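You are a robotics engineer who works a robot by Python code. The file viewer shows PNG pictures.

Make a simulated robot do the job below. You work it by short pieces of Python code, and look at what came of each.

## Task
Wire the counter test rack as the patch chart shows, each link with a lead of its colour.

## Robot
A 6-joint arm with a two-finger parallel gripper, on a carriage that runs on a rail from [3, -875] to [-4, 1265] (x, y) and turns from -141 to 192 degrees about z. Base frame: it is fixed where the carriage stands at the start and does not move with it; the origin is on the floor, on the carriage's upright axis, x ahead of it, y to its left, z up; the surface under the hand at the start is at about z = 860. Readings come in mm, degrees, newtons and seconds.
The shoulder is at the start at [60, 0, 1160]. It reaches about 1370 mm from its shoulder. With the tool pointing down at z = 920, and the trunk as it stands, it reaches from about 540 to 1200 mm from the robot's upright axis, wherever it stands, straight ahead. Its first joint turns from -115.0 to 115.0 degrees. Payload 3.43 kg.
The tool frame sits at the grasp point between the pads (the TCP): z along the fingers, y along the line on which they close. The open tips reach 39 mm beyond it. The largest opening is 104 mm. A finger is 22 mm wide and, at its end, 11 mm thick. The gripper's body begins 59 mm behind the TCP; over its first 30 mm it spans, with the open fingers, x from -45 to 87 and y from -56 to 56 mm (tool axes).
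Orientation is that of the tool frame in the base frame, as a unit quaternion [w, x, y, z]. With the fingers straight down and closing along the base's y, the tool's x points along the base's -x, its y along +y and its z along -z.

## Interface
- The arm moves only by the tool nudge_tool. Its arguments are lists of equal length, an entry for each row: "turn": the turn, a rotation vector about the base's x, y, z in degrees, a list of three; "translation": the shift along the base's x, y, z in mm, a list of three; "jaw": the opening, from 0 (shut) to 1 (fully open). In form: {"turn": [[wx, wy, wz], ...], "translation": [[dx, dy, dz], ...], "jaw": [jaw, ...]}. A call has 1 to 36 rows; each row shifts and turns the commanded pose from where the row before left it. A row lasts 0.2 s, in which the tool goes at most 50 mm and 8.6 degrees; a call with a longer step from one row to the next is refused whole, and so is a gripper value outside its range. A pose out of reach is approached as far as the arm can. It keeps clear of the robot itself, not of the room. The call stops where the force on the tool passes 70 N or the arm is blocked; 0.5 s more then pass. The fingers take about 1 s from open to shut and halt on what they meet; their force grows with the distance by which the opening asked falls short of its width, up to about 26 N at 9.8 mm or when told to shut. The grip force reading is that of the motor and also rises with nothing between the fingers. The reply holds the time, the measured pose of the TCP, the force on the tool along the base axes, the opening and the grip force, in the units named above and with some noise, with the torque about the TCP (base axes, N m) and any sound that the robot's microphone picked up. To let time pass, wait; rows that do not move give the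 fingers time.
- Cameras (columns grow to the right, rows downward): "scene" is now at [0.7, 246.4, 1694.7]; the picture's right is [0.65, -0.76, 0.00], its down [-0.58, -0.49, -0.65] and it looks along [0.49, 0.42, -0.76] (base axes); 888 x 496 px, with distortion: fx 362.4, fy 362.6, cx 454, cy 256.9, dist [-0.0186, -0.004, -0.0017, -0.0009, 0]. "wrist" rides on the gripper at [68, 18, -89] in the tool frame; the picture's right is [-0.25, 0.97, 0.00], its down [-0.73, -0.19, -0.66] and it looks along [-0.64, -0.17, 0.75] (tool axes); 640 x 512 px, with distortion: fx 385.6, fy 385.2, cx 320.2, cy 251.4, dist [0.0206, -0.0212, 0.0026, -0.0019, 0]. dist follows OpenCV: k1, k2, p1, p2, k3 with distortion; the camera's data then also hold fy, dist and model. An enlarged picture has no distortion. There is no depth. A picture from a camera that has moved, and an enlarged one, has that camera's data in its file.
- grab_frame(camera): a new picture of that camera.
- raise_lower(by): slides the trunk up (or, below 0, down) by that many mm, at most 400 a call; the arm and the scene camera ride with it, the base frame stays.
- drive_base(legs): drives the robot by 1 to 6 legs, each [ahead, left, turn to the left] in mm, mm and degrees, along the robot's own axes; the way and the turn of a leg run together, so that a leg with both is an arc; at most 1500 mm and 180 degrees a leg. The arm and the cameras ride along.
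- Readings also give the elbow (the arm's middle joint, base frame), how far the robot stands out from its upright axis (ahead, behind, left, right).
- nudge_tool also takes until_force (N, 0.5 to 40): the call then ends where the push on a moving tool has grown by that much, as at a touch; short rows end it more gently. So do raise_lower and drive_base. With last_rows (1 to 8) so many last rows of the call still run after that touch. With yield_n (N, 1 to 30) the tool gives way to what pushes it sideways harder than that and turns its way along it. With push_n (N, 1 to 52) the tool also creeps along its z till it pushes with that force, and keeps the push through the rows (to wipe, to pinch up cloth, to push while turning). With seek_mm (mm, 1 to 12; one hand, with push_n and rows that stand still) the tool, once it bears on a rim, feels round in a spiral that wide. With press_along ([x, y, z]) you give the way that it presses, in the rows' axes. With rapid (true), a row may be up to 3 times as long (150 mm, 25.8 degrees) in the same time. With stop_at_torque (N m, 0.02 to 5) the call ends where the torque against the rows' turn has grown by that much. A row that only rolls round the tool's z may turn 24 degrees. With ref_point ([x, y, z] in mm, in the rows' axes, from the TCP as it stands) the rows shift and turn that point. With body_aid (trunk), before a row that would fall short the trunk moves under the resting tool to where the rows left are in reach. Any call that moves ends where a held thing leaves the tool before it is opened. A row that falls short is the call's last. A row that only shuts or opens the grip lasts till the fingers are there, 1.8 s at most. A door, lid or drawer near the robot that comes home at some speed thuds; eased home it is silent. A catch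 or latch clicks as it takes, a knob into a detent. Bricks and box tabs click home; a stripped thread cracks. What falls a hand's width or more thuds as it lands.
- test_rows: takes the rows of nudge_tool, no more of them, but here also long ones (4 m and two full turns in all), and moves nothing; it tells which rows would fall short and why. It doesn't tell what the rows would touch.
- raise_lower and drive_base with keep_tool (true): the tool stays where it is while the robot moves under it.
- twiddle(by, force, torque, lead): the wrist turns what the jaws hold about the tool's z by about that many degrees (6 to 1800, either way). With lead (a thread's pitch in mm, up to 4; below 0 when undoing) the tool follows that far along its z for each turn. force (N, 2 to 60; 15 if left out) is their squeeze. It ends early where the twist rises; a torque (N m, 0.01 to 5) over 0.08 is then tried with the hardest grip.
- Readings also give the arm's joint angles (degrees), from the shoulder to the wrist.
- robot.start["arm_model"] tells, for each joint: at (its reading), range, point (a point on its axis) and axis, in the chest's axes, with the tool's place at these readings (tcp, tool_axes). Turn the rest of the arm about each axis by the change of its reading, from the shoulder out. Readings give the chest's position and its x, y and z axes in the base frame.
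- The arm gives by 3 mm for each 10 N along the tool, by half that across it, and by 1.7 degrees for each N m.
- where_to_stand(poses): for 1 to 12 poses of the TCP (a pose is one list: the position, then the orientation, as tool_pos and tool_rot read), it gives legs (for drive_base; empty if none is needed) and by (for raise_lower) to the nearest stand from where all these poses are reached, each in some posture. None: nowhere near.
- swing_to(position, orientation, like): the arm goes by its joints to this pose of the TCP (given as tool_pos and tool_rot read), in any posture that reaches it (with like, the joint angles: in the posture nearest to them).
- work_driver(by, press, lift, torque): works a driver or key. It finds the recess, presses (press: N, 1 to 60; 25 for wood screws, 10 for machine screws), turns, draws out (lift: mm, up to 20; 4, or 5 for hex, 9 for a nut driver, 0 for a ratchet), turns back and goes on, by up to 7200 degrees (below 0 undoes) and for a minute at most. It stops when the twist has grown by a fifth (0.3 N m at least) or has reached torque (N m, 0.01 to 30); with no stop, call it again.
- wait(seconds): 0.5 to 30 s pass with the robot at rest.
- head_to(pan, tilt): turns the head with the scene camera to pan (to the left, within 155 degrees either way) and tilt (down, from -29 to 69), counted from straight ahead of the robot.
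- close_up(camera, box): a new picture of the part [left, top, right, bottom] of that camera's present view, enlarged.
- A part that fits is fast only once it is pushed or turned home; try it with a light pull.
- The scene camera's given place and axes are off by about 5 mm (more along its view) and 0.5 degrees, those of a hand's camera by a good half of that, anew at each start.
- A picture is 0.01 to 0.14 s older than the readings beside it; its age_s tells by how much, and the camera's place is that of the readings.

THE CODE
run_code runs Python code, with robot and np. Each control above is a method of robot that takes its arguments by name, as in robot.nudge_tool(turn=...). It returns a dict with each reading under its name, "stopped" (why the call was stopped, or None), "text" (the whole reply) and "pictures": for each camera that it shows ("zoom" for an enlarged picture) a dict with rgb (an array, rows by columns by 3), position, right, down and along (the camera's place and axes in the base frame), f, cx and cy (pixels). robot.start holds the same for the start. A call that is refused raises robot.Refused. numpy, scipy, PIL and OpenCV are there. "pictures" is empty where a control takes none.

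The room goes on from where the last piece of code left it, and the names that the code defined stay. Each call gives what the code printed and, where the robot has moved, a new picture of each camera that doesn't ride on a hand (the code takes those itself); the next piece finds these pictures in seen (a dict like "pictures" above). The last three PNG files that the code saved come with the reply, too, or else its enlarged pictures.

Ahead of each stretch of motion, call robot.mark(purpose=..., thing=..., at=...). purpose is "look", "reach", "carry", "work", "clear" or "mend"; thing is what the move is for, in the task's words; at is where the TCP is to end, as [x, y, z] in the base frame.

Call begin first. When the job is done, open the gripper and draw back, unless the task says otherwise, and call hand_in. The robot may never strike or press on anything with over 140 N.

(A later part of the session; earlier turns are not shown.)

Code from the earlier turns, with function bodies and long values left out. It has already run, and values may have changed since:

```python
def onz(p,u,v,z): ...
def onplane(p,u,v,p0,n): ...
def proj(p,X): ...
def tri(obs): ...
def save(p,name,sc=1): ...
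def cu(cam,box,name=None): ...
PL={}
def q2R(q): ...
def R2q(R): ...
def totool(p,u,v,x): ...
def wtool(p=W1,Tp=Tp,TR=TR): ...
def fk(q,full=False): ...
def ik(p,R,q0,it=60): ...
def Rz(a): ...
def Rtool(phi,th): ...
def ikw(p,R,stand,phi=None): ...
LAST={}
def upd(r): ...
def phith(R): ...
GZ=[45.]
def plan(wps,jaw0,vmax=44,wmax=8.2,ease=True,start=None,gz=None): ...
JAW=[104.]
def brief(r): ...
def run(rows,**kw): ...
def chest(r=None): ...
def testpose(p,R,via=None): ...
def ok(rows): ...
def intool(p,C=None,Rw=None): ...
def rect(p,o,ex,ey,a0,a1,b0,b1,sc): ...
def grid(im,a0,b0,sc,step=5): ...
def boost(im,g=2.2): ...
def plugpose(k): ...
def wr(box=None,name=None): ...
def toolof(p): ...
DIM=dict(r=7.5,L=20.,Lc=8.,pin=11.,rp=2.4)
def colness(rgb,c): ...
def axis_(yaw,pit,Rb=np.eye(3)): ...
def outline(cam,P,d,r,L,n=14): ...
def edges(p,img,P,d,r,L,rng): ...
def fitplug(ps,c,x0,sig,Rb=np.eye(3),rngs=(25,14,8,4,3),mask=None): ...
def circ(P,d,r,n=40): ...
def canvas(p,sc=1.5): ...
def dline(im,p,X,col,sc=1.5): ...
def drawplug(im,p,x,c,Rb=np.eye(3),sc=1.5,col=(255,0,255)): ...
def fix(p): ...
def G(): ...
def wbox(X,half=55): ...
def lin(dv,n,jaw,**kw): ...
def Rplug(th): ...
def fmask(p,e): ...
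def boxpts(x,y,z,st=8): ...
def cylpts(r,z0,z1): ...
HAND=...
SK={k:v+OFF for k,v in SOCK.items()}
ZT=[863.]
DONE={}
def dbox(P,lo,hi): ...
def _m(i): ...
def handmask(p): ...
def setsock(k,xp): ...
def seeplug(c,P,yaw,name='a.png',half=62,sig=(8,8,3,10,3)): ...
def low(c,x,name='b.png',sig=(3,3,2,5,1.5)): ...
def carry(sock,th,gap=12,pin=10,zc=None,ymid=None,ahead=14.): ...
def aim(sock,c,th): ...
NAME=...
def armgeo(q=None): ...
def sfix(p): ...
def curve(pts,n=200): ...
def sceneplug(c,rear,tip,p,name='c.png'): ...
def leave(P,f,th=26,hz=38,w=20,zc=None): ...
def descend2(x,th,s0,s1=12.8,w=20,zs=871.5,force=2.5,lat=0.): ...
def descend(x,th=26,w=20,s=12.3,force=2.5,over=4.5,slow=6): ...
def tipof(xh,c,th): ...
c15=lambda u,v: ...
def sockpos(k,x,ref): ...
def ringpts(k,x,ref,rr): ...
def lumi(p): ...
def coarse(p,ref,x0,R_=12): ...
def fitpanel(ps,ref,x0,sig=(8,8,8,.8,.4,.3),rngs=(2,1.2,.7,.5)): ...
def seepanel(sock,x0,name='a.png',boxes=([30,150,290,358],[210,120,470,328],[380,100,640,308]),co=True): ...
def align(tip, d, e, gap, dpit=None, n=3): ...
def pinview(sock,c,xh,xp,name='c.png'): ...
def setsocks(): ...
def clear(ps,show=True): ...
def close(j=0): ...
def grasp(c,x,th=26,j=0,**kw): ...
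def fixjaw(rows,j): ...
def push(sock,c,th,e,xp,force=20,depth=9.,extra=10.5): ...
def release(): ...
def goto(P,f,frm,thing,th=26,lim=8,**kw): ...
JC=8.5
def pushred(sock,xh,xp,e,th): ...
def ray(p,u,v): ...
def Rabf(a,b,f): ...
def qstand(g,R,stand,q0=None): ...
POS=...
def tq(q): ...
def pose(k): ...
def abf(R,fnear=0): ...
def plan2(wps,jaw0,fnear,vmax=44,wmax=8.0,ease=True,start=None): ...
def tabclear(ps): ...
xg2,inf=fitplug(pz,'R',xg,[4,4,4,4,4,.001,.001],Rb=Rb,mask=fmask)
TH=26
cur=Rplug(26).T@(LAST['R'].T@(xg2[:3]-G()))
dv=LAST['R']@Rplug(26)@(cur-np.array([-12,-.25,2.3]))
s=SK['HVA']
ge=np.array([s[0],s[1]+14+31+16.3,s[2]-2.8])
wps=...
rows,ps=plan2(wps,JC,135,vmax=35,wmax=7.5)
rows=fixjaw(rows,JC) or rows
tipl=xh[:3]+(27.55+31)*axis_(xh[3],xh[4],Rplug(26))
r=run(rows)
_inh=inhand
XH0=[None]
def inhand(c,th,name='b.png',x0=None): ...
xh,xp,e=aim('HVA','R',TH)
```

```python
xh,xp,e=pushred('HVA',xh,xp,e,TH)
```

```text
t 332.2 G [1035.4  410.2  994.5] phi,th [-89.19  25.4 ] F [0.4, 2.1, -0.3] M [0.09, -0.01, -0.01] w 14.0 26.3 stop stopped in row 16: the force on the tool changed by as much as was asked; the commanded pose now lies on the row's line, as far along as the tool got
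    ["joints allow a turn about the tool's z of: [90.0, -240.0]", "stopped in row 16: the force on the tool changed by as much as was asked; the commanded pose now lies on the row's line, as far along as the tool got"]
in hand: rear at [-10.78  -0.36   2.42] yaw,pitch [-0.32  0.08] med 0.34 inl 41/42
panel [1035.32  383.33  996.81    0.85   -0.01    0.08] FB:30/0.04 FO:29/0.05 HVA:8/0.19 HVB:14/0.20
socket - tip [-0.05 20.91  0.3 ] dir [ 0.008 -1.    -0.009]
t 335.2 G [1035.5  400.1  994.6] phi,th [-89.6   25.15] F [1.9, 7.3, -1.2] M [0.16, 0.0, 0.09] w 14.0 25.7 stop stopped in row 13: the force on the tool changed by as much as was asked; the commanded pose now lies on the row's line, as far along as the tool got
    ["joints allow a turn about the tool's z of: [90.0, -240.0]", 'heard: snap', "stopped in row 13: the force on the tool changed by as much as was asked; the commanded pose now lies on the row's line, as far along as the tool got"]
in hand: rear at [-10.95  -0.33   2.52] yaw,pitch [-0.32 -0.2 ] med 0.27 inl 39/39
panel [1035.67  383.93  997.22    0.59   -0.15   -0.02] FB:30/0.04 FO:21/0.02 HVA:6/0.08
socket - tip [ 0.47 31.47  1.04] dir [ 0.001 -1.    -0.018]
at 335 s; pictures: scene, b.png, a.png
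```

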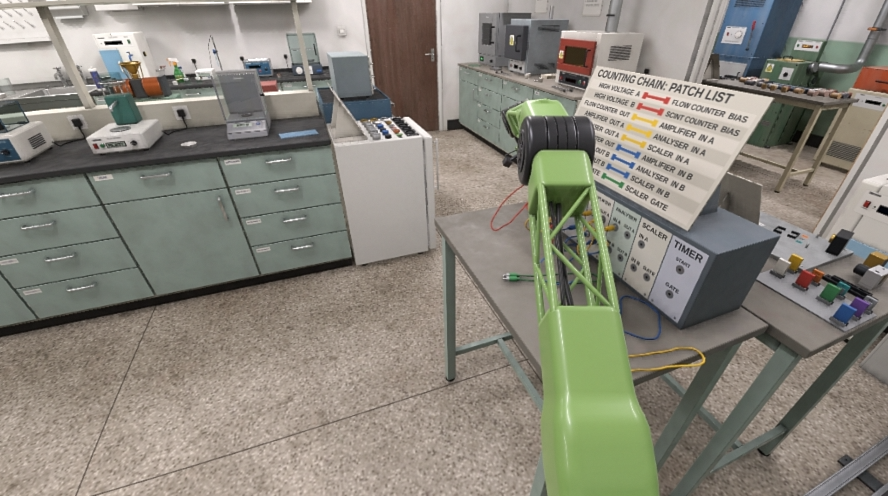

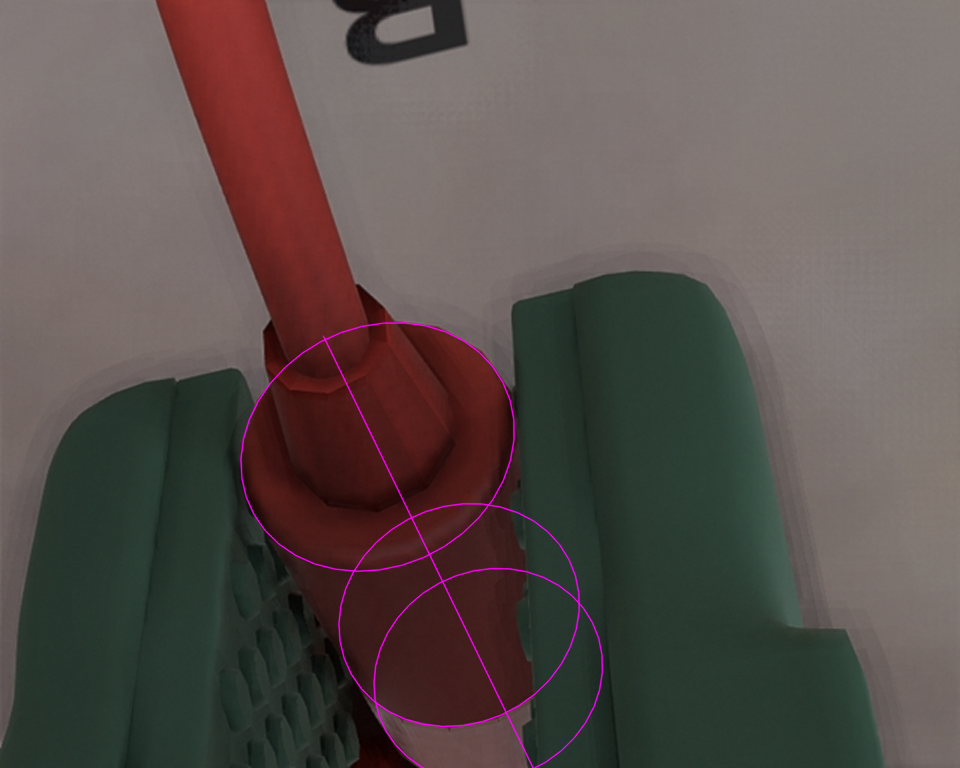

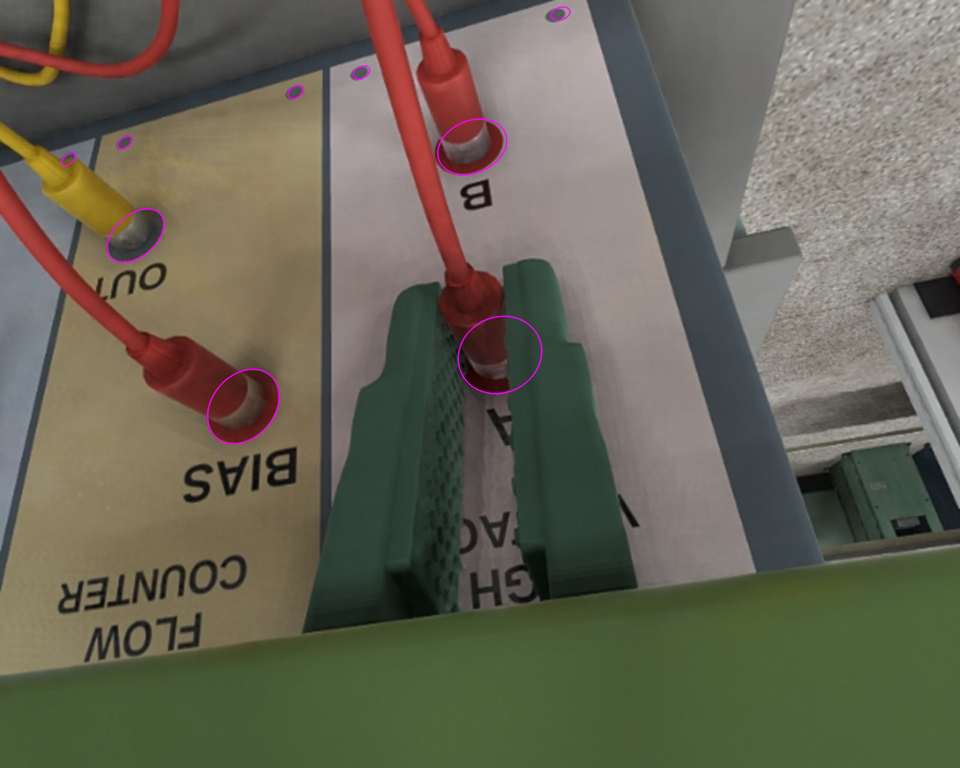

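```python
DONE['HVA']='R';XH0[0]=None
Sg=cu('scene',[480,245,560,305],'a.png')
POS['NOB']=((644,397,927),Rtool(-90,26),None);POS['NOA']=((644,397,997),Rtool(-90,20),None)
POS['Gmid']=((640,620,930),Rtool(0,26),None);POS['Gup']=((740,660,930),Rtool(60,26),None);POS['Y3mid']=((520,580,1000),Rtool(0,20),None)
for st in [(907,-36,904),(1060,-45,904),(1120,-48,904)]:
    print(st)
    for k,(g,R,q0) in POS.items():
        if k[:2] in('ha','HV'): continue
        q,e=qstand(g,R,st,q0)
        print('  ',k,q.round(),round(e,1))
print(PL)
```

```text
(907, -36, 904)
   B3a [   4.   30.    0.  125.   30.   45. -151.] 0.0
   B3b [   6.   29.    0.  128.   30.   43. -153.] 0.0
   Y3a [   6.   23.    0.  142.   35.   31. -153.] 0.0
   Y3b [   8.   22.    0.  145.   36.   29. -157.] 0.0
   Y3bup [   8.   15.    0.  143.   33.   35. -144.] 0.0
   G [ -10.   35.    0.  112.   40.   43. -128.] 0.0
   TG [  5.  23.   0. 129. -63.  22. 107.] 0.0
   TGup [  2.  18.   0. 132. -61.  20.  99.] 0.0
   TGmid [   6.   16.    0.  136.   65.   19. -103.] 0.0
   CIA [ -0.  24.   0. 112. -29.  35.  77.] 0.0
   NOB [ -4.  30.   0. 113. -46.  31.  97.] 0.0
   NOA [ -2.  27.   0. 107. -27.  38.  77.] 0.0
   Gmid [ -9.  22.   0. 131.  72.  12. -97.] 0.0
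   Gup [ -11.   30.    0.  112.   40.   43. -116.] 0.0
   Y3mid [  1.  12.   0. 133.  33.  22. -66.] 0.0
(1060, -45, 904)
   B3a [   4.   36.    0.  111.   23.   54. -151.] 0.0
   B3b [   6.   34.    0.  114.   23.   53. -153.] 0.0
   Y3a [   7.   28.    0.  129.   24.   39. -152.] 0.0
   Y3b [   9.   27.    0.  132.   24.   38. -154.] 0.0
   Y3bup [  10.   21.    0.  130.   24.   43. -145.] 0.0
   G [ -10.   40.    0.  101.   33.   51. -128.] 0.0
   TG [  5.  29.   0. 116. -49.  22.  84.] 0.0
   TGup [  3.  24.   0. 120. -46.  19.  74.] 0.0
   TGmid [  7.  23.   0. 123.  50.  27. -96.] 0.0
   CIA [ -1.  31.   0.  99. -23.  38.  63.] 0.0
   NOB [ -4.  36.   0. 100. -39.  32.  80.] 0.0
   NOA [ -3.  33.   0.  94. -23.  41.  64.] 0.0
   Gmid [ -6.  26.   0. 121.  54.  20. -88.] 0.0
   Gup [ -10.   35.    0.  101.   34.   51. -118.] 0.0
   Y3mid [  3.  18.   0. 122.  31.  29. -74.] 0.0
(1120, -48, 904)
   B3a [   3.   38.    0.  105.   21.   58. -151.] 0.0
   B3b [   5.   37.    0.  108.   20.   57. -153.] 0.0
   Y3a [   7.   30.    0.  123.   21.   43. -151.] 0.0
   Y3b [   9.   29.    0.  126.   21.   42. -154.] 0.0
   Y3bup [  10.   24.    0.  124.   22.   46. -145.] 0.0
   G [ -10.   42.    0.   96.   31.   55. -129.] 0.0
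   TG [  5.  32.   0. 110. -43.  23.  75.] 0.0
   TGup [  3.  27.   0. 115. -39.  20.  64.] 0.0
   TGmid [  7.  26.   0. 117.  46.  30. -94.] 0.0
   CIA [ -1.  34.   0.  93. -21.  40.  57.] 0.0
   NOB [ -4.  38.   0.  94. -35.  34.  74.] 0.0
   NOA [ -3.  36.   0.  88. -21.  43.  59.] 0.0
   Gmid [ -6.  29.   0. 116.  49.  23. -86.] 0.0
   Gup [ -10.   37.    0.   96.   32.   55. -119.] 0.0
   Y3mid [  3.  21.   0. 117.  30.  33. -75.] 0.0
{'Y1a': (array([1096.05 ,  672.194,  866.   ]), array([1096.296,  633.663,  866.   ])), 'Y1b': (array([1062.138,  672.741,  866.   ]), array([1062.961,  633.664,  866.   ])), 'R1a': (array([1041.66 ,  602.391,  866.   ]), array([1024.961,  546.205,  866.   ])), 'R1b': (array([1008.909,  612.364,  866.   ]), array([992.524, 555.902, 866.   ])), 'B1a': (array([937.283, 651.34 , 866.   ]), array([950.498, 614.83 , 866.   ])), 'B1b': (array([905.217, 640.493, 866.   ]), array([919.139, 602.374, 866.   ])), 'Y2a': (array([785.826, 561.449, 866.   ]), array([786.34 , 522.185, 866.   ])), 'Y2b': (array([751.87, 561.65, 866.  ]), array([752.083, 522.383, 866.   ])), 'Ga': (array([768.405, 668.337, 866.   ]), array([754.753, 633.313, 866.   ])), 'Gb': (array([736.21 , 680.502, 866.   ]), array([723.552, 645.764, 866.   ])), 'B2a': (array([684.215, 594.833, 866.   ]), array([675.86 , 557.707, 866.   ])), 'B2b': (array([651.524, 603.512, 866.   ]), array([642.687, 565.695, 866.   ])), 'B3a': (array([528.341, 595.75 , 866.   ]), array([524.804, 557.163, 866.   ])), 'B3b': (array([494.632, 598.69 , 866.   ]), array([491.217, 560.586, 866.   ])), 'R2a': (array([594.117, 722.03 , 866.   ]), array([598.679, 663.   , 866.   ])), 'R2b': (array([559.909, 719.784, 866.   ]), array([565.037, 660.647, 866.   ])), 'Y3a': (array([423.767, 656.92 , 866.   ]),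 array([416.22 , 619.259, 866.   ])), 'Y3b': (array([390.698, 664.633, 866.   ]), array([383.397, 626.451, 866.   ]))}
at 335 s; pictures: a.png
```

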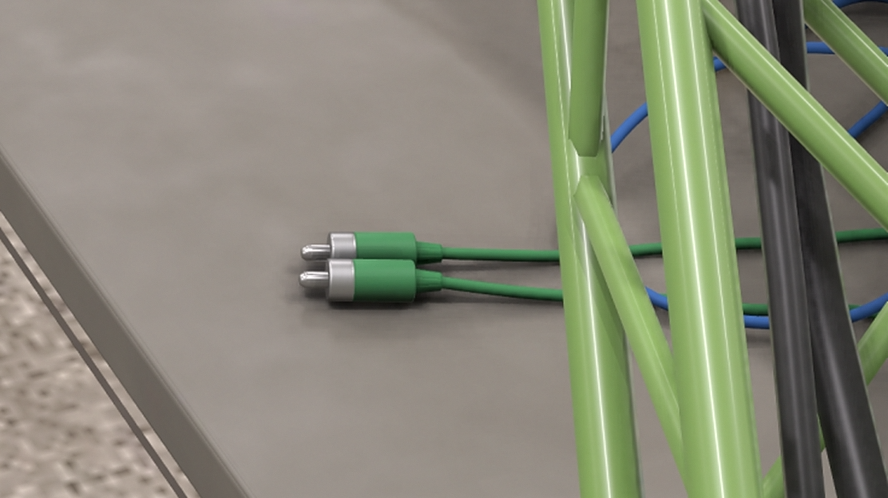

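```python
NS=(1070,-45.5)
h0=LAST['r']['robot x, y, heading'][2];pc,Rc=chest();print(h0,pc)
dh=NS[1]-h0
def tonow(g): return pc+Rz(-dh)@(np.array(g,float)-[pc[0],NS[0]+2,pc[2]])
gA=tonow([540,590,1000]);fA=62-dh;print(gA,fA)
g0=G();z=LAST['R'][:,2]
def mk(): return plan([(g0-40*z,-90,25,26),([1015,480,1055],-72,24,24),([880,640,1045],10,22,22),(gA,fA,24,20)],26)
rows,ps=mk();assert clear(ps[1:])>8;tabclear(ps);ok(rows)
robot.mark(purpose='clear',thing='red lead in '+NAME['HVA'],at=[float(v) for v in ps[2][0]])
release();rows,ps=mk()
robot.mark(purpose='reach',thing='plug of the third blue lead',at=[533.,562.,887.])
r=run(rows);assert not r['stopped']
Sg=cu('scene',[490,250,730,390],'a.png')
```

```text
-8.7 [ -2.9 909.2 904.3]
[ 720.546  848.457 1000.   ] 98.8
clear [(37.6, 'fing-rack', 0), (39.4, 'fing-plug HVA', 0), (54.8, 'fing-plug FB', 0), (60.1, 'fing-chart', 0)] of 25 q [   3.   25.    0.  110.   27.   57. -128.]
table {'fing': (144.3, 0), 'body': (199.4, 25), 'box': (237.8, 0), 'cam': (191.3, 25), 'fl': (248.9, 25), 'wrist': (295.2, 25), 'fore': (309.6, 0)} 
 qmin [   3.   25.    0.   44.  -24.   37. -128.] qmax [ 13.  55.   0. 110.  30.  72.  74.] maxstep [ 1.3  3.9  0.   7.3  5.2  5.7 11.9]
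t 336.2 G [1034.5  398.9  995.3] phi,th [-89.51  25.24] F [-0.1, 0.3, -0.6] M [-0.01, 0.0, 0.04] w 25.4 0.1 stop None
    ['mean force: [-0.1, -0.17, 0.16]', "joints allow a turn about the tool's z of: [90.0, -240.0]"]
t 341.9 G [724.3 849.1 999.1] phi,th [98.95 24.64] F [1.1, -0.2, -0.2] M [0.0, 0.03, 0.03] w 19.8 0.0 stop None
    ["joints allow a turn about the tool's z of: [300.0, -40.0]"]
at 342 s; pictures: scene, a.png
```

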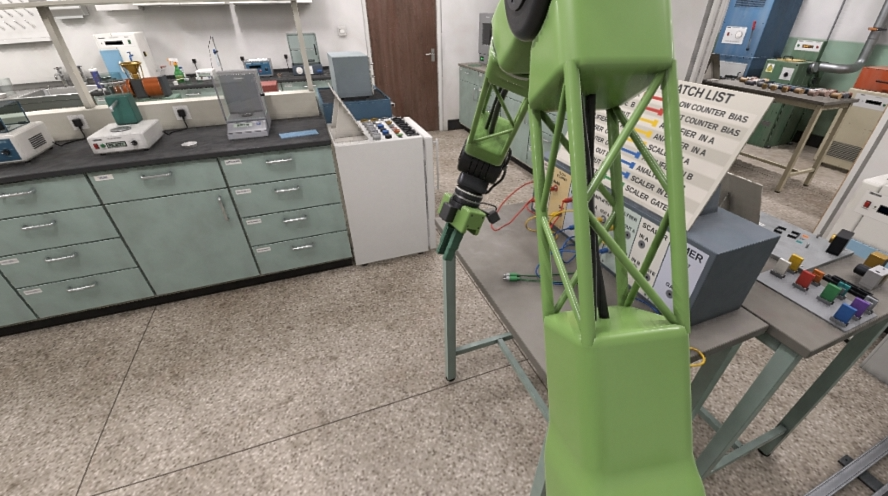

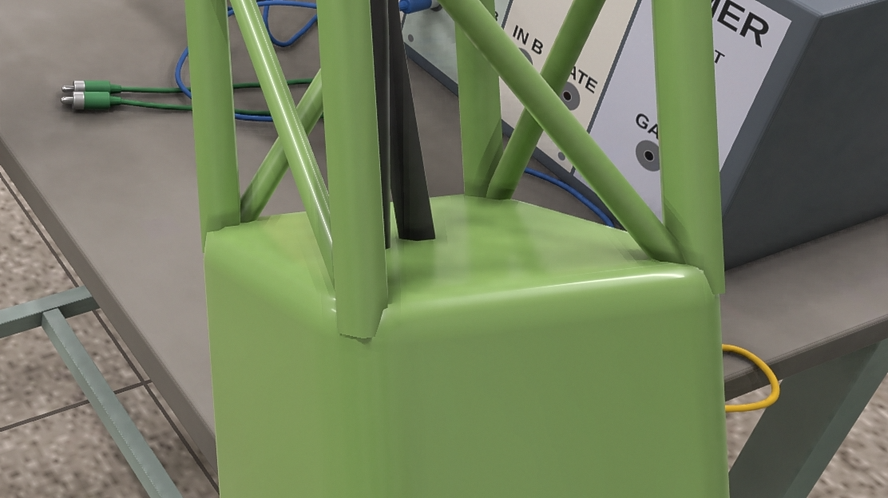

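```python
h=np.radians(LAST['r']['robot x, y, heading'][2]);d=np.array([-.5,160.])
legs=[[float(d@[np.cos(h),np.sin(h)]),float(d@[-np.sin(h),np.cos(h)]),0],[0,0,float(dh)]];print(legs)
r=upd(robot.drive_base(legs=legs));brief(r);print(r['robot x, y, heading'],r['chest position'],r['joint angles'])
p=wr(None,'b.png')
```

```text
[[-24.695978182959415, 158.08339147926577, 0], [0, 0, -36.8]]
t 344.9 G [535.6 581.  998. ] phi,th [61.24 24.63] F [-0.2, -0.3, -0.5] M [0.07, -0.03, -0.01] w 19.8 0.1 stop None
[-2.5, 1072.0, -46.3] [-2.8, 1072.8, 903.8] [3.4, 25.8, 0.0, 109.6, 27.7, 57.2, -128.8]
at 345 s; pictures: scene, b.png
```

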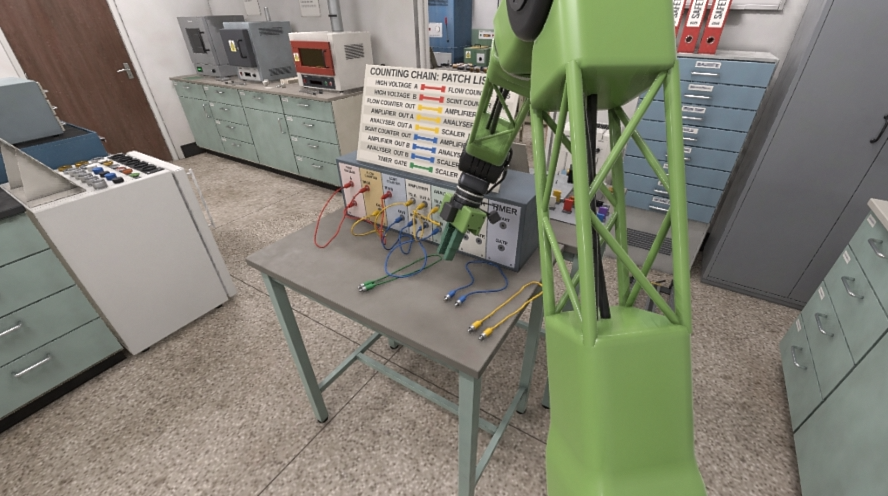

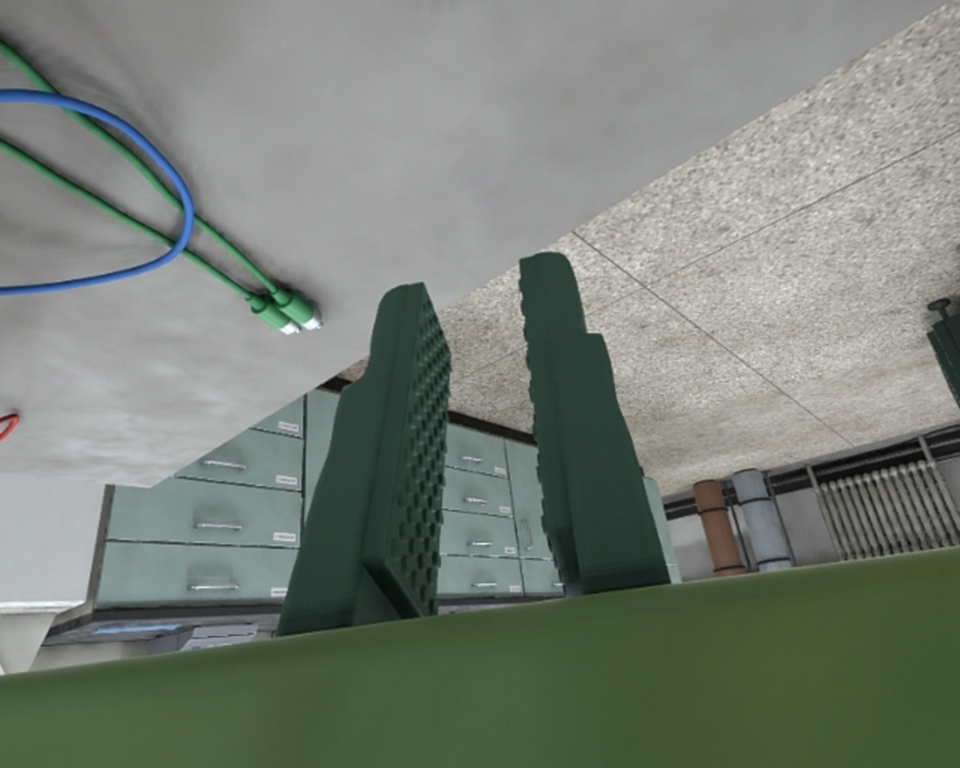

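```python
Sg=cu('scene',[345,245,545,350],'a.png')
Sr=cu('scene',[305,160,525,285],'b.png')
```

```text
at 345 s; pictures: a.png, b.png
```

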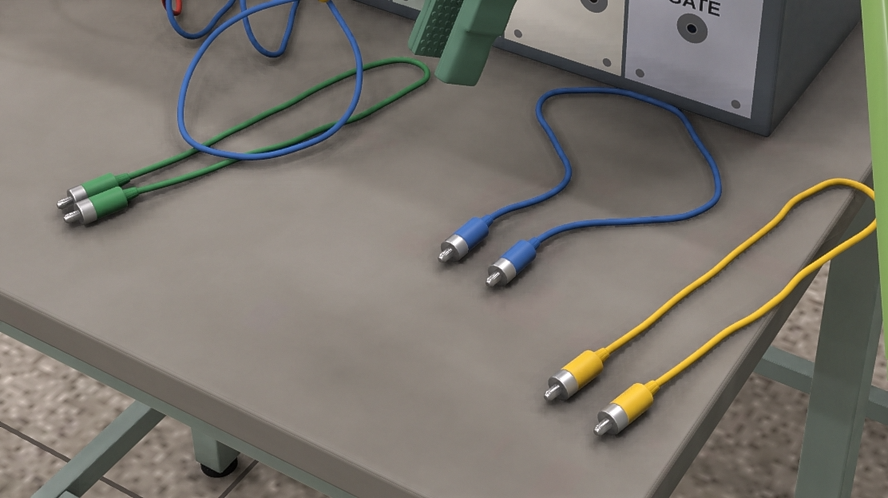

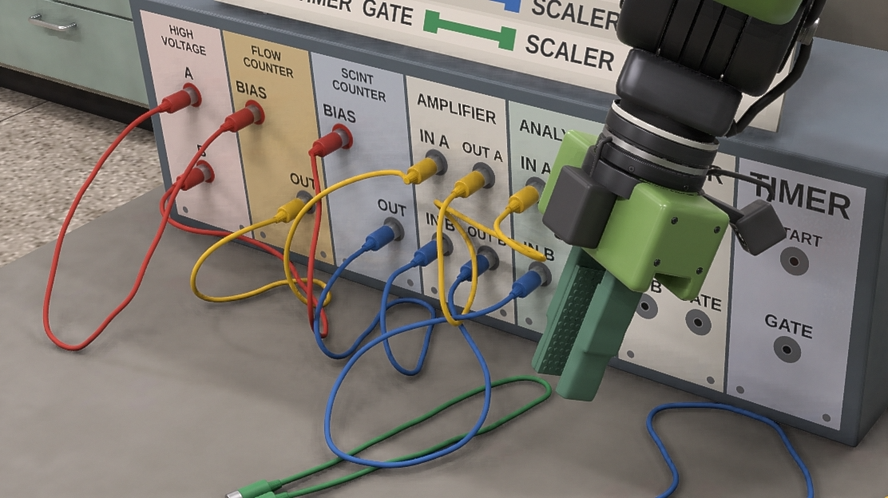

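```python
Srf=sfix(Sr)
for k,px in (('TG',(787,349)),('TS',(793,262)),('CG',(698,321))):
    print(k,proj(Srf,SK[k][None])[0].round(1),px,onplane(Srf,*px,SK[k],np.array([0,1.,0])).round(1),SK[k])
PB=sceneplug('B',(481,226),(441,259),Sg);PBb=sceneplug('B',(528,248),(489,284),Sg)
PYa=sceneplug('Y',(594,359),(547,398),Sg);PYb=sceneplug('Y',(644,393),(597,432),Sg)
PGa=sceneplug('G',(113,183),(58,207),Sg);PGb=sceneplug('G',(122,196),(65,220),Sg)
TH=24
P,f=PB;gt=P+12.6*axis_(f,0);gt[2]=ZT[0]+7+38
rows,ps=plan([([gt[0]+1,gt[1]+3,gt[2]+30],f-6,TH,20),(gt,f,TH,20)],JAW[0],vmax=35)
print(clear(ps+[(ps[-1][0]-[0,0,38],ps[-1][1])]));ok(rows)
```

```text
TG 791.8 (787, 349) [485.6 380.  923.7] [482.193 380.002 926.8  ]
TS 799.6 (793, 262) [486.7 380.  992.7] [482.193 380.002 996.8  ]
CG 703.0 (698, 321) [556.2 380.2 924. ] [552.266 380.195 926.8  ]
scene plug [530.1 560.2 870. ] 84.0 36.9
scene plug [497.  562.8 870. ] 85.6 37.9
scene plug [422.4 621.7 870. ] 79.4 37.9
scene plug [388.9 629.8 870. ] 77.9 37.0
scene plug [739.7 642.2 870. ] 71.0 36.2
scene plug [726.5 648.8 870. ] 69.4 36.7
clear [(41.1, 'wrist-rack', 5), (50.3, 'cam-rack', 4), (55.0, 'wrist-chart', 5), (61.8, 'cam-table', 5)] of 6 q [   2.   35.    0.  111.   22.   53. -149.]
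41.1
at 345 s; pictures: scene
```

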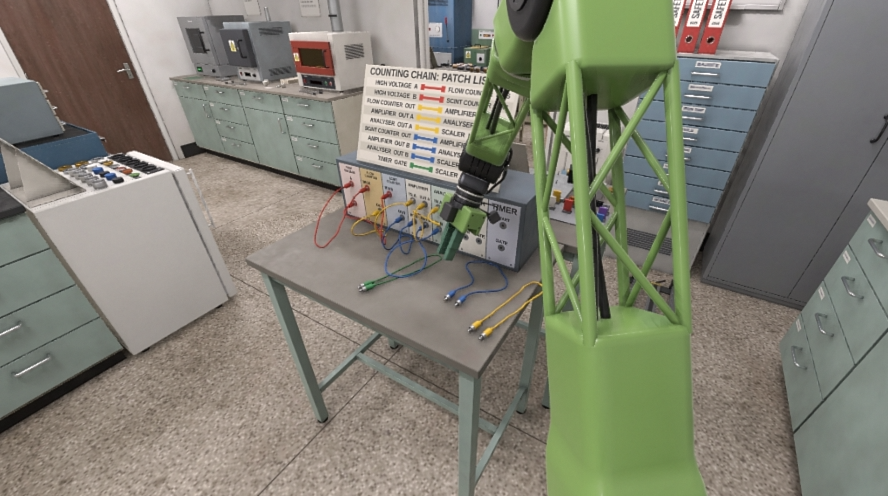

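```python
robot.mark(purpose='reach',thing='plug of the third blue lead',at=[float(v) for v in ps[-1][0]-[0,0,38]])
r=run(rows);assert not r['stopped']
x=seeplug('B',P,f,half=70)
```

```text
t 346.4 G [532.2 573.8 908. ] phi,th [84.05 24.21] F [0.0, -0.9, -0.3] M [-0.01, -0.01, 0.02] w 19.8 0.1 stop None
    ["joints allow a turn about the tool's z of: [320.0, -20.0]"]
plug [530.16 556.15 870.29  83.92  -0.91] med 0.24 inl 70/70
at 346 s; pictures: scene, a.png
```

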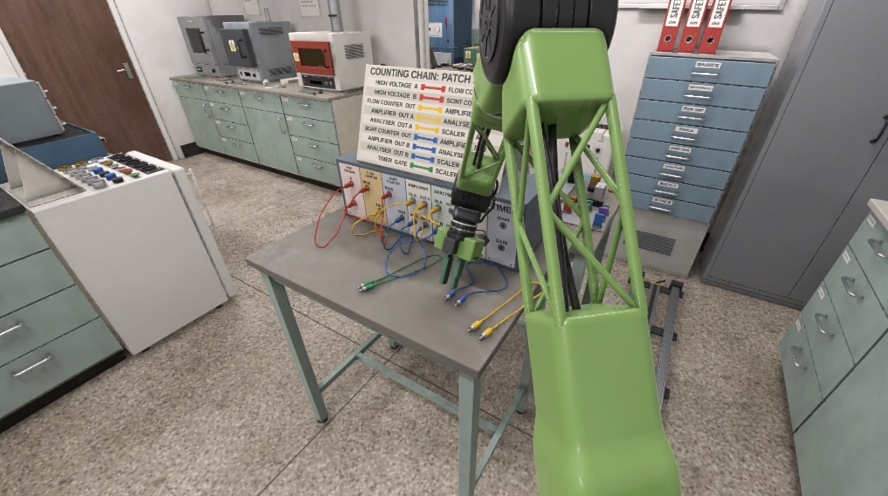

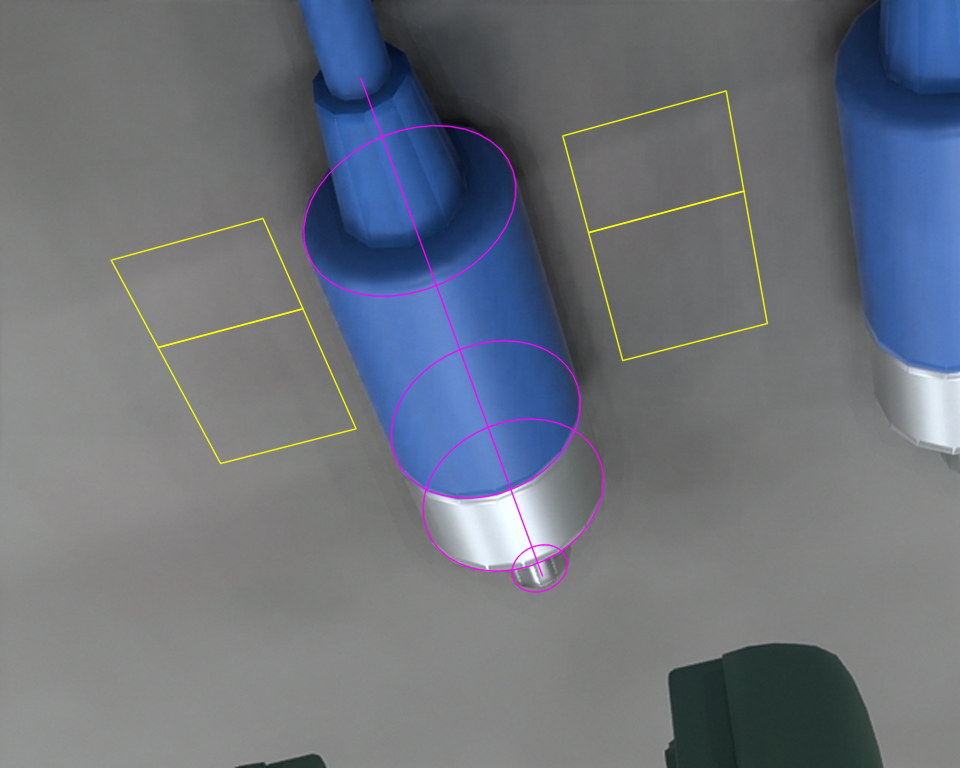

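```python
xh=grasp('B',x,TH,j=JC,s=13,over=5.5)
rows,ps=carry('NOB',TH,gap=14);clear(ps);print(len(ps));print([ (p+GZ[0]*R[:,2]).round() for p,R in ps[::3]])
```

```text
clear [(37.4, 'wrist-rack', 7), (46.7, 'cam-rack', 4), (51.3, 'wrist-chart', 6), (61.5, 'cam-table', 7)] of 8 q [   3.   36.    0.  110.   22.   53. -149.]
t 349.5 G [530.9 569.7 870.1] phi,th [83.97 24.03] F [0.2, 0.0, 1.1] M [-0.02, 0.02, 0.0] w 19.8 0.1 stop stopped in row 13: the force on the tool changed by as much as was asked; the commanded pose now lies on the row's line, as far along as the tool got
    ["joints allow a turn about the tool's z of: [320.0, -20.0]", "stopped in row 13: the force on the tool changed by as much as was asked; the commanded pose now lies on the row's line, as far along as the tool got"]
plug [531.01 556.78 870.47  83.82  -1.23] rel [-12.86  -1.51   0.35] med 0.24 inl 70/70
t 350.3 G [530.8 569.4 869.1] phi,th [83.96 24.27] F [1.0, 1.0, 5.3] M [0.03, -0.02, 0.01] w 13.9 11.9 stop None
    ["joints allow a turn about the tool's z of: [320.0, -20.0]"]
in hand: rear at [-12.8   -0.18   1.39] yaw,pitch [-0.31 -1.05] med 0.48 inl 40/41
clear [(11.5, 'body-plug NIA', 22), (12.1, 'fing-plug NIB', 22), (22.6, 'fing-plug NIA', 22), (23.1, 'box-plug NIA', 22)] of 23 q [ -6.  36.   0. 100. -35.  33.  77.]
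23
[array([531., 569., 889.]), array([536., 565., 929.]), array([551., 550., 944.]), array([570., 532., 951.]), array([590., 513., 952.]), array([617., 495., 951.]), array([639., 471., 948.]), array([644., 430., 934.])]
at 350 s; pictures: scene, a.png
```

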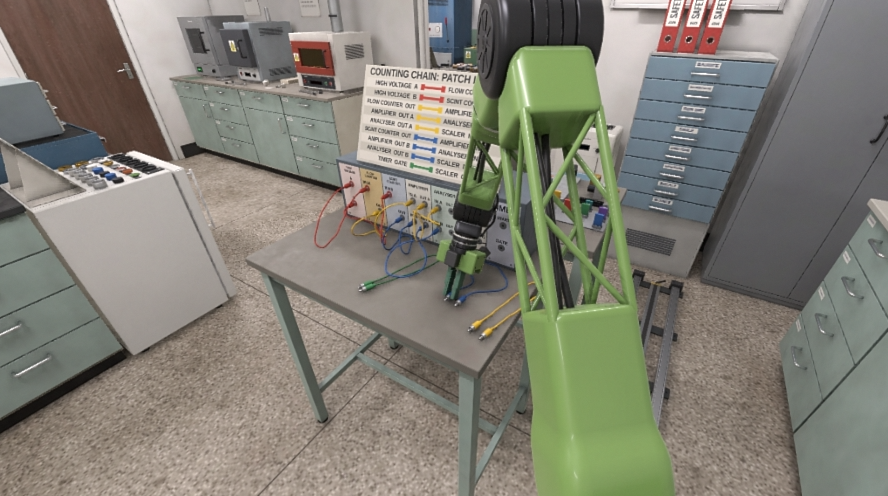

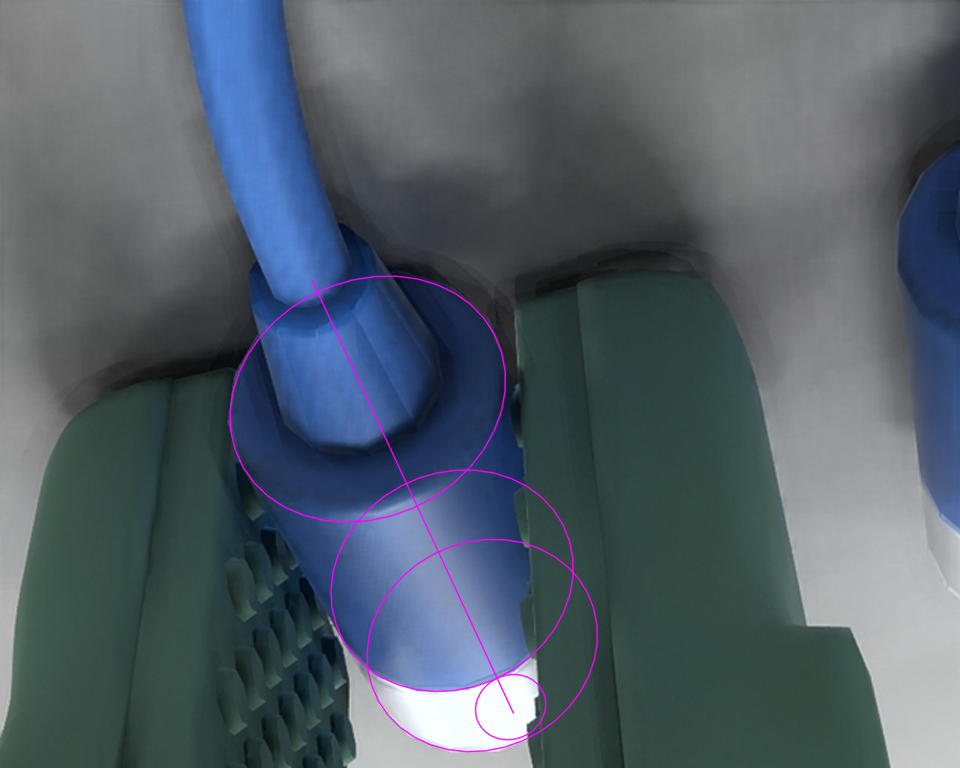

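```python
for k in ('NOB','AIB'):
  D0=dict(DONE)
  if k=='AIB': DONE.pop('AIB');DONE.pop('AIA');DONE.pop('SO')
  for th in (20,22,24,25,26,28):
    R=Rtool(-89.7,th);g=SK[k]+[0,15.8,-1.4];print(k,th,end=' ');clear([(g-GZ[0]*R[:,2],R)])
  DONE.update(D0)
B=HAND['body'];print(np.unique(B[:,2]).round(1));
for z_ in np.unique(B[:,2])[-3:]:
    b=B[B[:,2]==z_];print(z_,b.min(0),b.max(0))
S3=cu('scene',[395,190,455,250],'a.png')
```

```text
NOB 20 clear [(0.0, 'box-rack', 0), (1.0, 'body-plug NIA', 0), (4.1, 'fing-rack', 0), (12.1, 'fing-plug NIB', 0)] of 1 q [ -4.  37.   0.  96. -26.  36.  67.]
NOB 22 clear [(1.4, 'body-plug NIA', 0), (3.3, 'box-rack', 0), (4.3, 'fing-rack', 0), (12.1, 'fing-plug NIB', 0)] of 1 q [ -4.  37.   0.  97. -29.  34.  70.]
NOB 24 clear [(1.2, 'body-plug NIA', 0), (4.4, 'fing-rack', 0), (6.6, 'box-rack', 0), (12.1, 'fing-plug NIB', 0)] of 1 q [ -5.  37.   0.  98. -33.  33.  74.]
NOB 25 clear [(2.1, 'body-plug NIA', 0), (4.5, 'fing-rack', 0), (8.3, 'box-rack', 0), (12.1, 'fing-plug NIB', 0)] of 1 q [ -5.  37.   0.  98. -36.  33.  76.]
NOB 26 clear [(1.9, 'body-plug NIA', 0), (4.6, 'fing-rack', 0), (9.9, 'box-rack', 0), (12.1, 'fing-plug NIB', 0)] of 1 q [ -5.  37.   0.  99. -38.  32.  79.]
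NOB 28 clear [(2.7, 'body-plug NIA', 0), (4.7, 'fing-rack', 0), (12.1, 'fing-plug NIB', 0), (13.3, 'box-rack', 0)] of 1 q [ -5.  37.   0. 100. -42.  32.  83.]
AIB 20 clear [(0.5, 'box-rack', 0), (1.0, 'body-plug AOA', 0), (4.6, 'fing-rack', 0), (12.1, 'fing-plug AOB', 0)] of 1 q [-10.  45.   0.  79. -22.  46.  67.]
AIB 22 clear [(1.3, 'body-plug AOA', 0), (3.8, 'box-rack', 0), (4.8, 'fing-rack', 0), (12.1, 'fing-plug AOB', 0)] of 1 q [-10.  44.   0.  80. -25.  45.  70.]
AIB 24 clear [(1.2, 'body-plug AOA', 0), (4.9, 'fing-rack', 0), (7.1, 'box-rack', 0), (12.1, 'fing-plug AOB', 0)] of 1 q [-10.  44.   0.  81. -28.  44.  73.]
AIB 25 clear [(2.0, 'body-plug AOA', 0), (5.0, 'fing-rack', 0), (8.8, 'box-rack', 0), (12.1, 'fing-plug AOB', 0)] of 1 q [-10.  44.   0.  82. -30.  43.  74.]
AIB 26 clear [(1.9, 'body-plug AOA', 0), (5.0, 'fing-rack', 0), (10.4, 'box-rack', 0), (12.1, 'fing-plug AOB', 0)] of 1 q [-11.  44.   0.  82. -32.  43.  76.]
AIB 28 clear [(2.6, 'body-plug AOA', 0), (5.2, 'fing-rack', 0), (12.1, 'fing-plug AOB', 0), (13.8, 'box-rack', 0)] of 1 q [-11.  44.   0.  83. -35.  42.  79.]
[-120. -116. -112. -108. -104. -100.  -96.  -92.  -88.  -84.  -80.  -76.  -72.  -68.  -64.  -60.]
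-68.0 [-30. -57. -68.] [ 30.  57. -68.]
-64.0 [-30. -57. -64.] [ 30.  57. -64.]
-60.0 [-30. -57. -60.] [ 30.  57. -60.]
at 350 s; pictures: a.png
```

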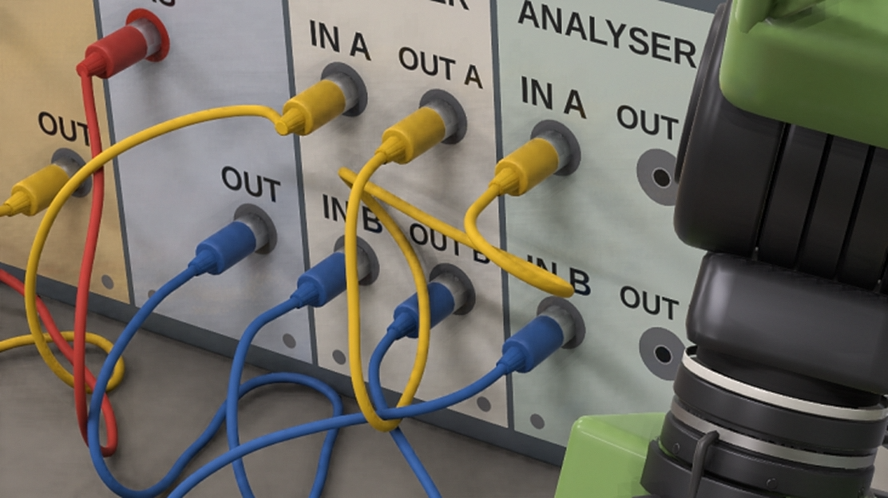

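```python
g0=G();s=SK['NOB'];ge=np.array([s[0],s[1]+15+10+14.7,s[2]-1.4])
wps=[([g0[0]+3,g0[1],g0[2]+36],76,24,JC),([585,535,935],-5,25,JC),([634,462,930],-78,25.5,JC),(ge,-89.8,25.5,JC)]
rows,ps=plan(wps,JC,vmax=35,wmax=7.5);assert clear(ps)>8;ok(rows)
robot.mark(purpose='carry',thing='blue lead plug to '+NAME['NOB'],at=[float(v) for v in ps[-1][0]])
r=run(rows);assert not r['stopped']
xh,xp,e=aim('NOB','B',TH)
```

```text
clear [(12.2, 'fing-plug NIB', 24), (12.3, 'body-plug NIA', 24), (23.5, 'box-plug NIA', 24), (25.4, 'fing-plug NIA', 24)] of 25 q [ -6.  36.   0. 101. -38.  32.  80.]
t 356.1 G [644.8 418.5 925.8] phi,th [-89.98  25.24] F [-0.6, 0.8, -0.2] M [0.0, -0.02, 0.02] w 13.9 12.1 stop None
    ["joints allow a turn about the tool's z of: [90.0, -250.0]"]
in hand: rear at [-12.4   -0.39   0.78] yaw,pitch [-0.28 -1.4 ] med 0.48 inl 36/38
panel [644.66 380.31 926.81   0.47   0.13   0.07] CIB:14/0.05 CG:40/0.13 TG:12/0.05 s5+:20/0.17 s5-:20/0.15 s6+:20/0.17 NIB:20/0.05 NOB:12/0.16 CIB:14/0.06 s4+:20/0.19 s5+:20/0.17 AOB:31/0.04 NIB:29/0.05 s3-:20/0.15 s4+:20/0.20
socket - tip [  0.4  -13.02   0.63] dir [-0.005 -1.    -0.003]
at 356 s; pictures: scene, b.png, a.png
```

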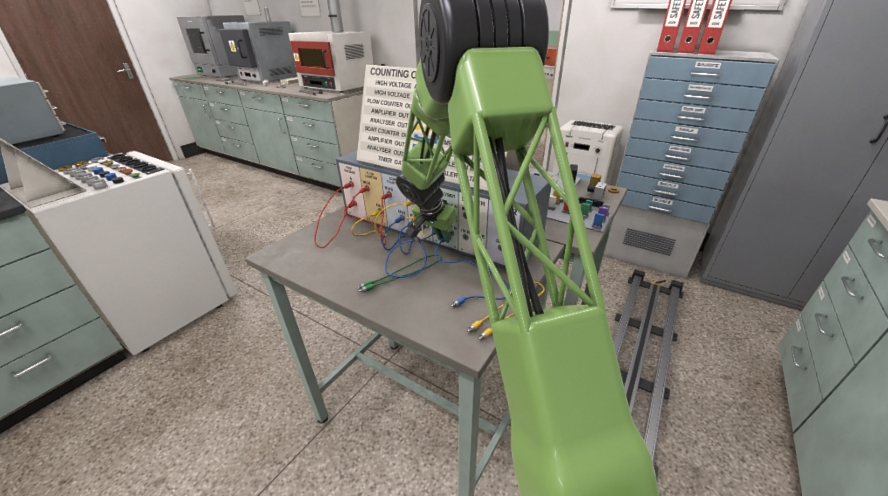

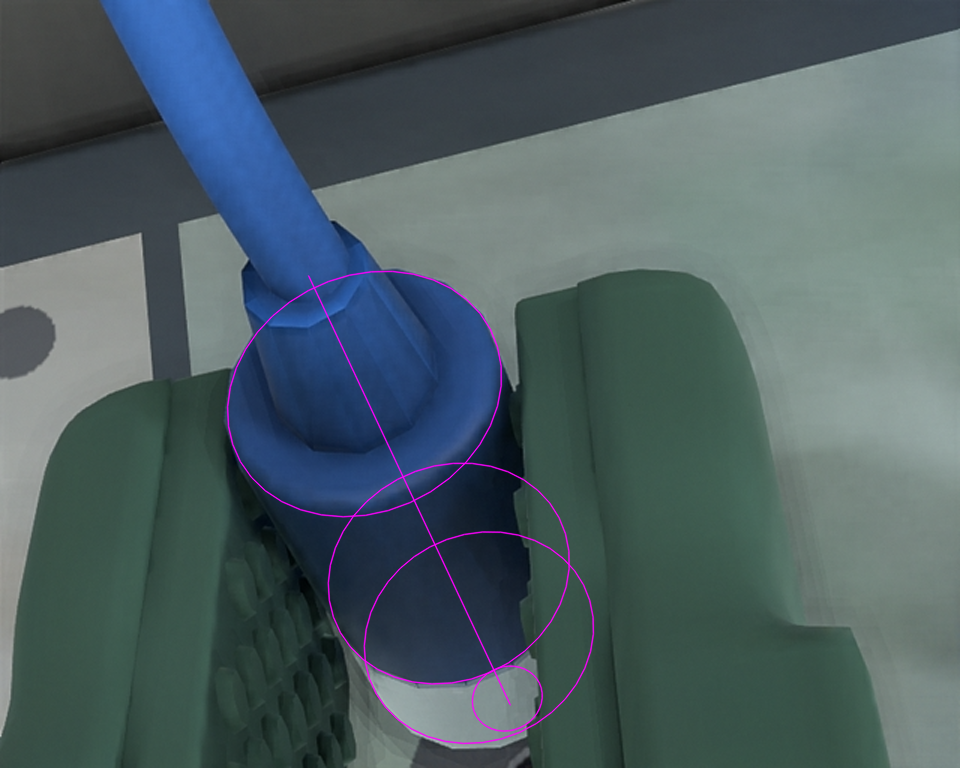

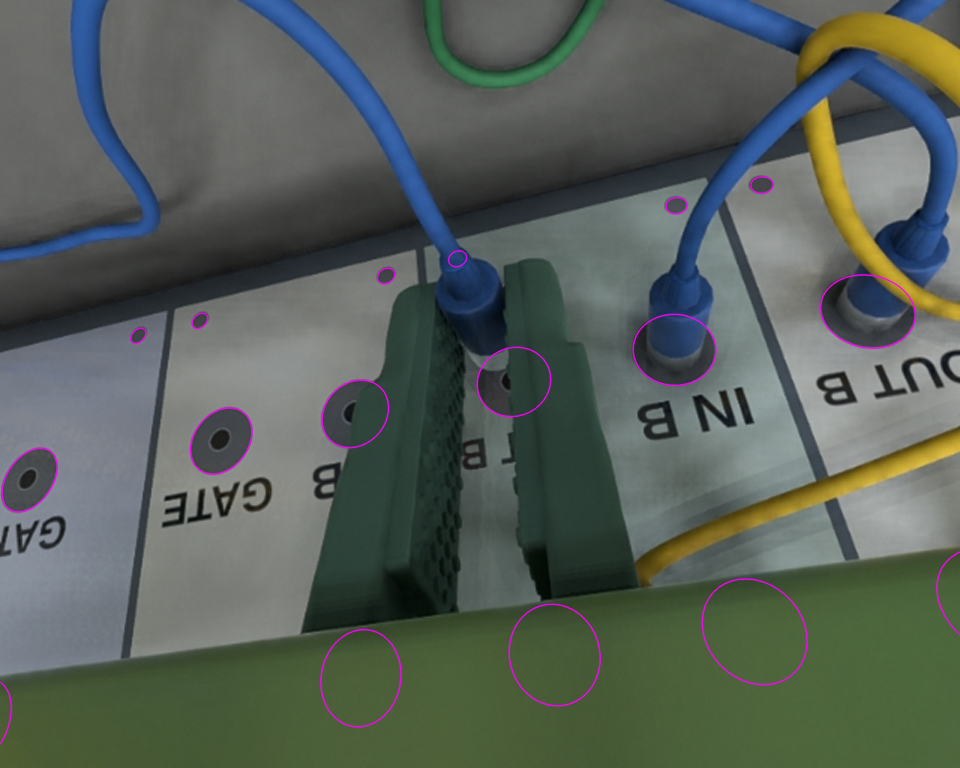

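```python
xp,e,sn=push('NOB','B',TH,e,xp,extra=11.5)
Sg=cu('scene',[425,250,525,320],'b.png')
```

```text
t 359.9 G [644.7 397.2 925.4] phi,th [-90.19  24.5 ] F [0.2, 5.5, 2.0] M [0.06, -0.05, 0.06] w 13.9 25.5 stop stopped in row 16: the force on the tool changed by as much as was asked; the commanded pose now lies on the row's line, as far along as the tool got
    ["joints allow a turn about the tool's z of: [90.0, -250.0]", 'heard: snap', "stopped in row 16: the force on the tool changed by as much as was asked; the commanded pose now lies on the row's line, as far along as the tool got"]
in hand: rear at [-12.45  -0.3    0.78] yaw,pitch [-0.31 -1.11] med 0.44 inl 34/34
panel [643.95 381.07 925.52   0.3    0.14  -0.11] CIB:33/0.11 CG:40/0.18 s5+:17/0.12 s5-:20/0.14 s6+:20/0.14 NIB:19/0.02 NOB:6/0.08 CIB:14/0.11 s4-:7/0.40 s5+:20/0.14 AOB:29/0.06 NIB:29/0.03 s4+:7/0.12
socket - tip [-0.2   8.97 -0.12] SNAP
at 360 s; pictures: scene, a.png, b.png
```

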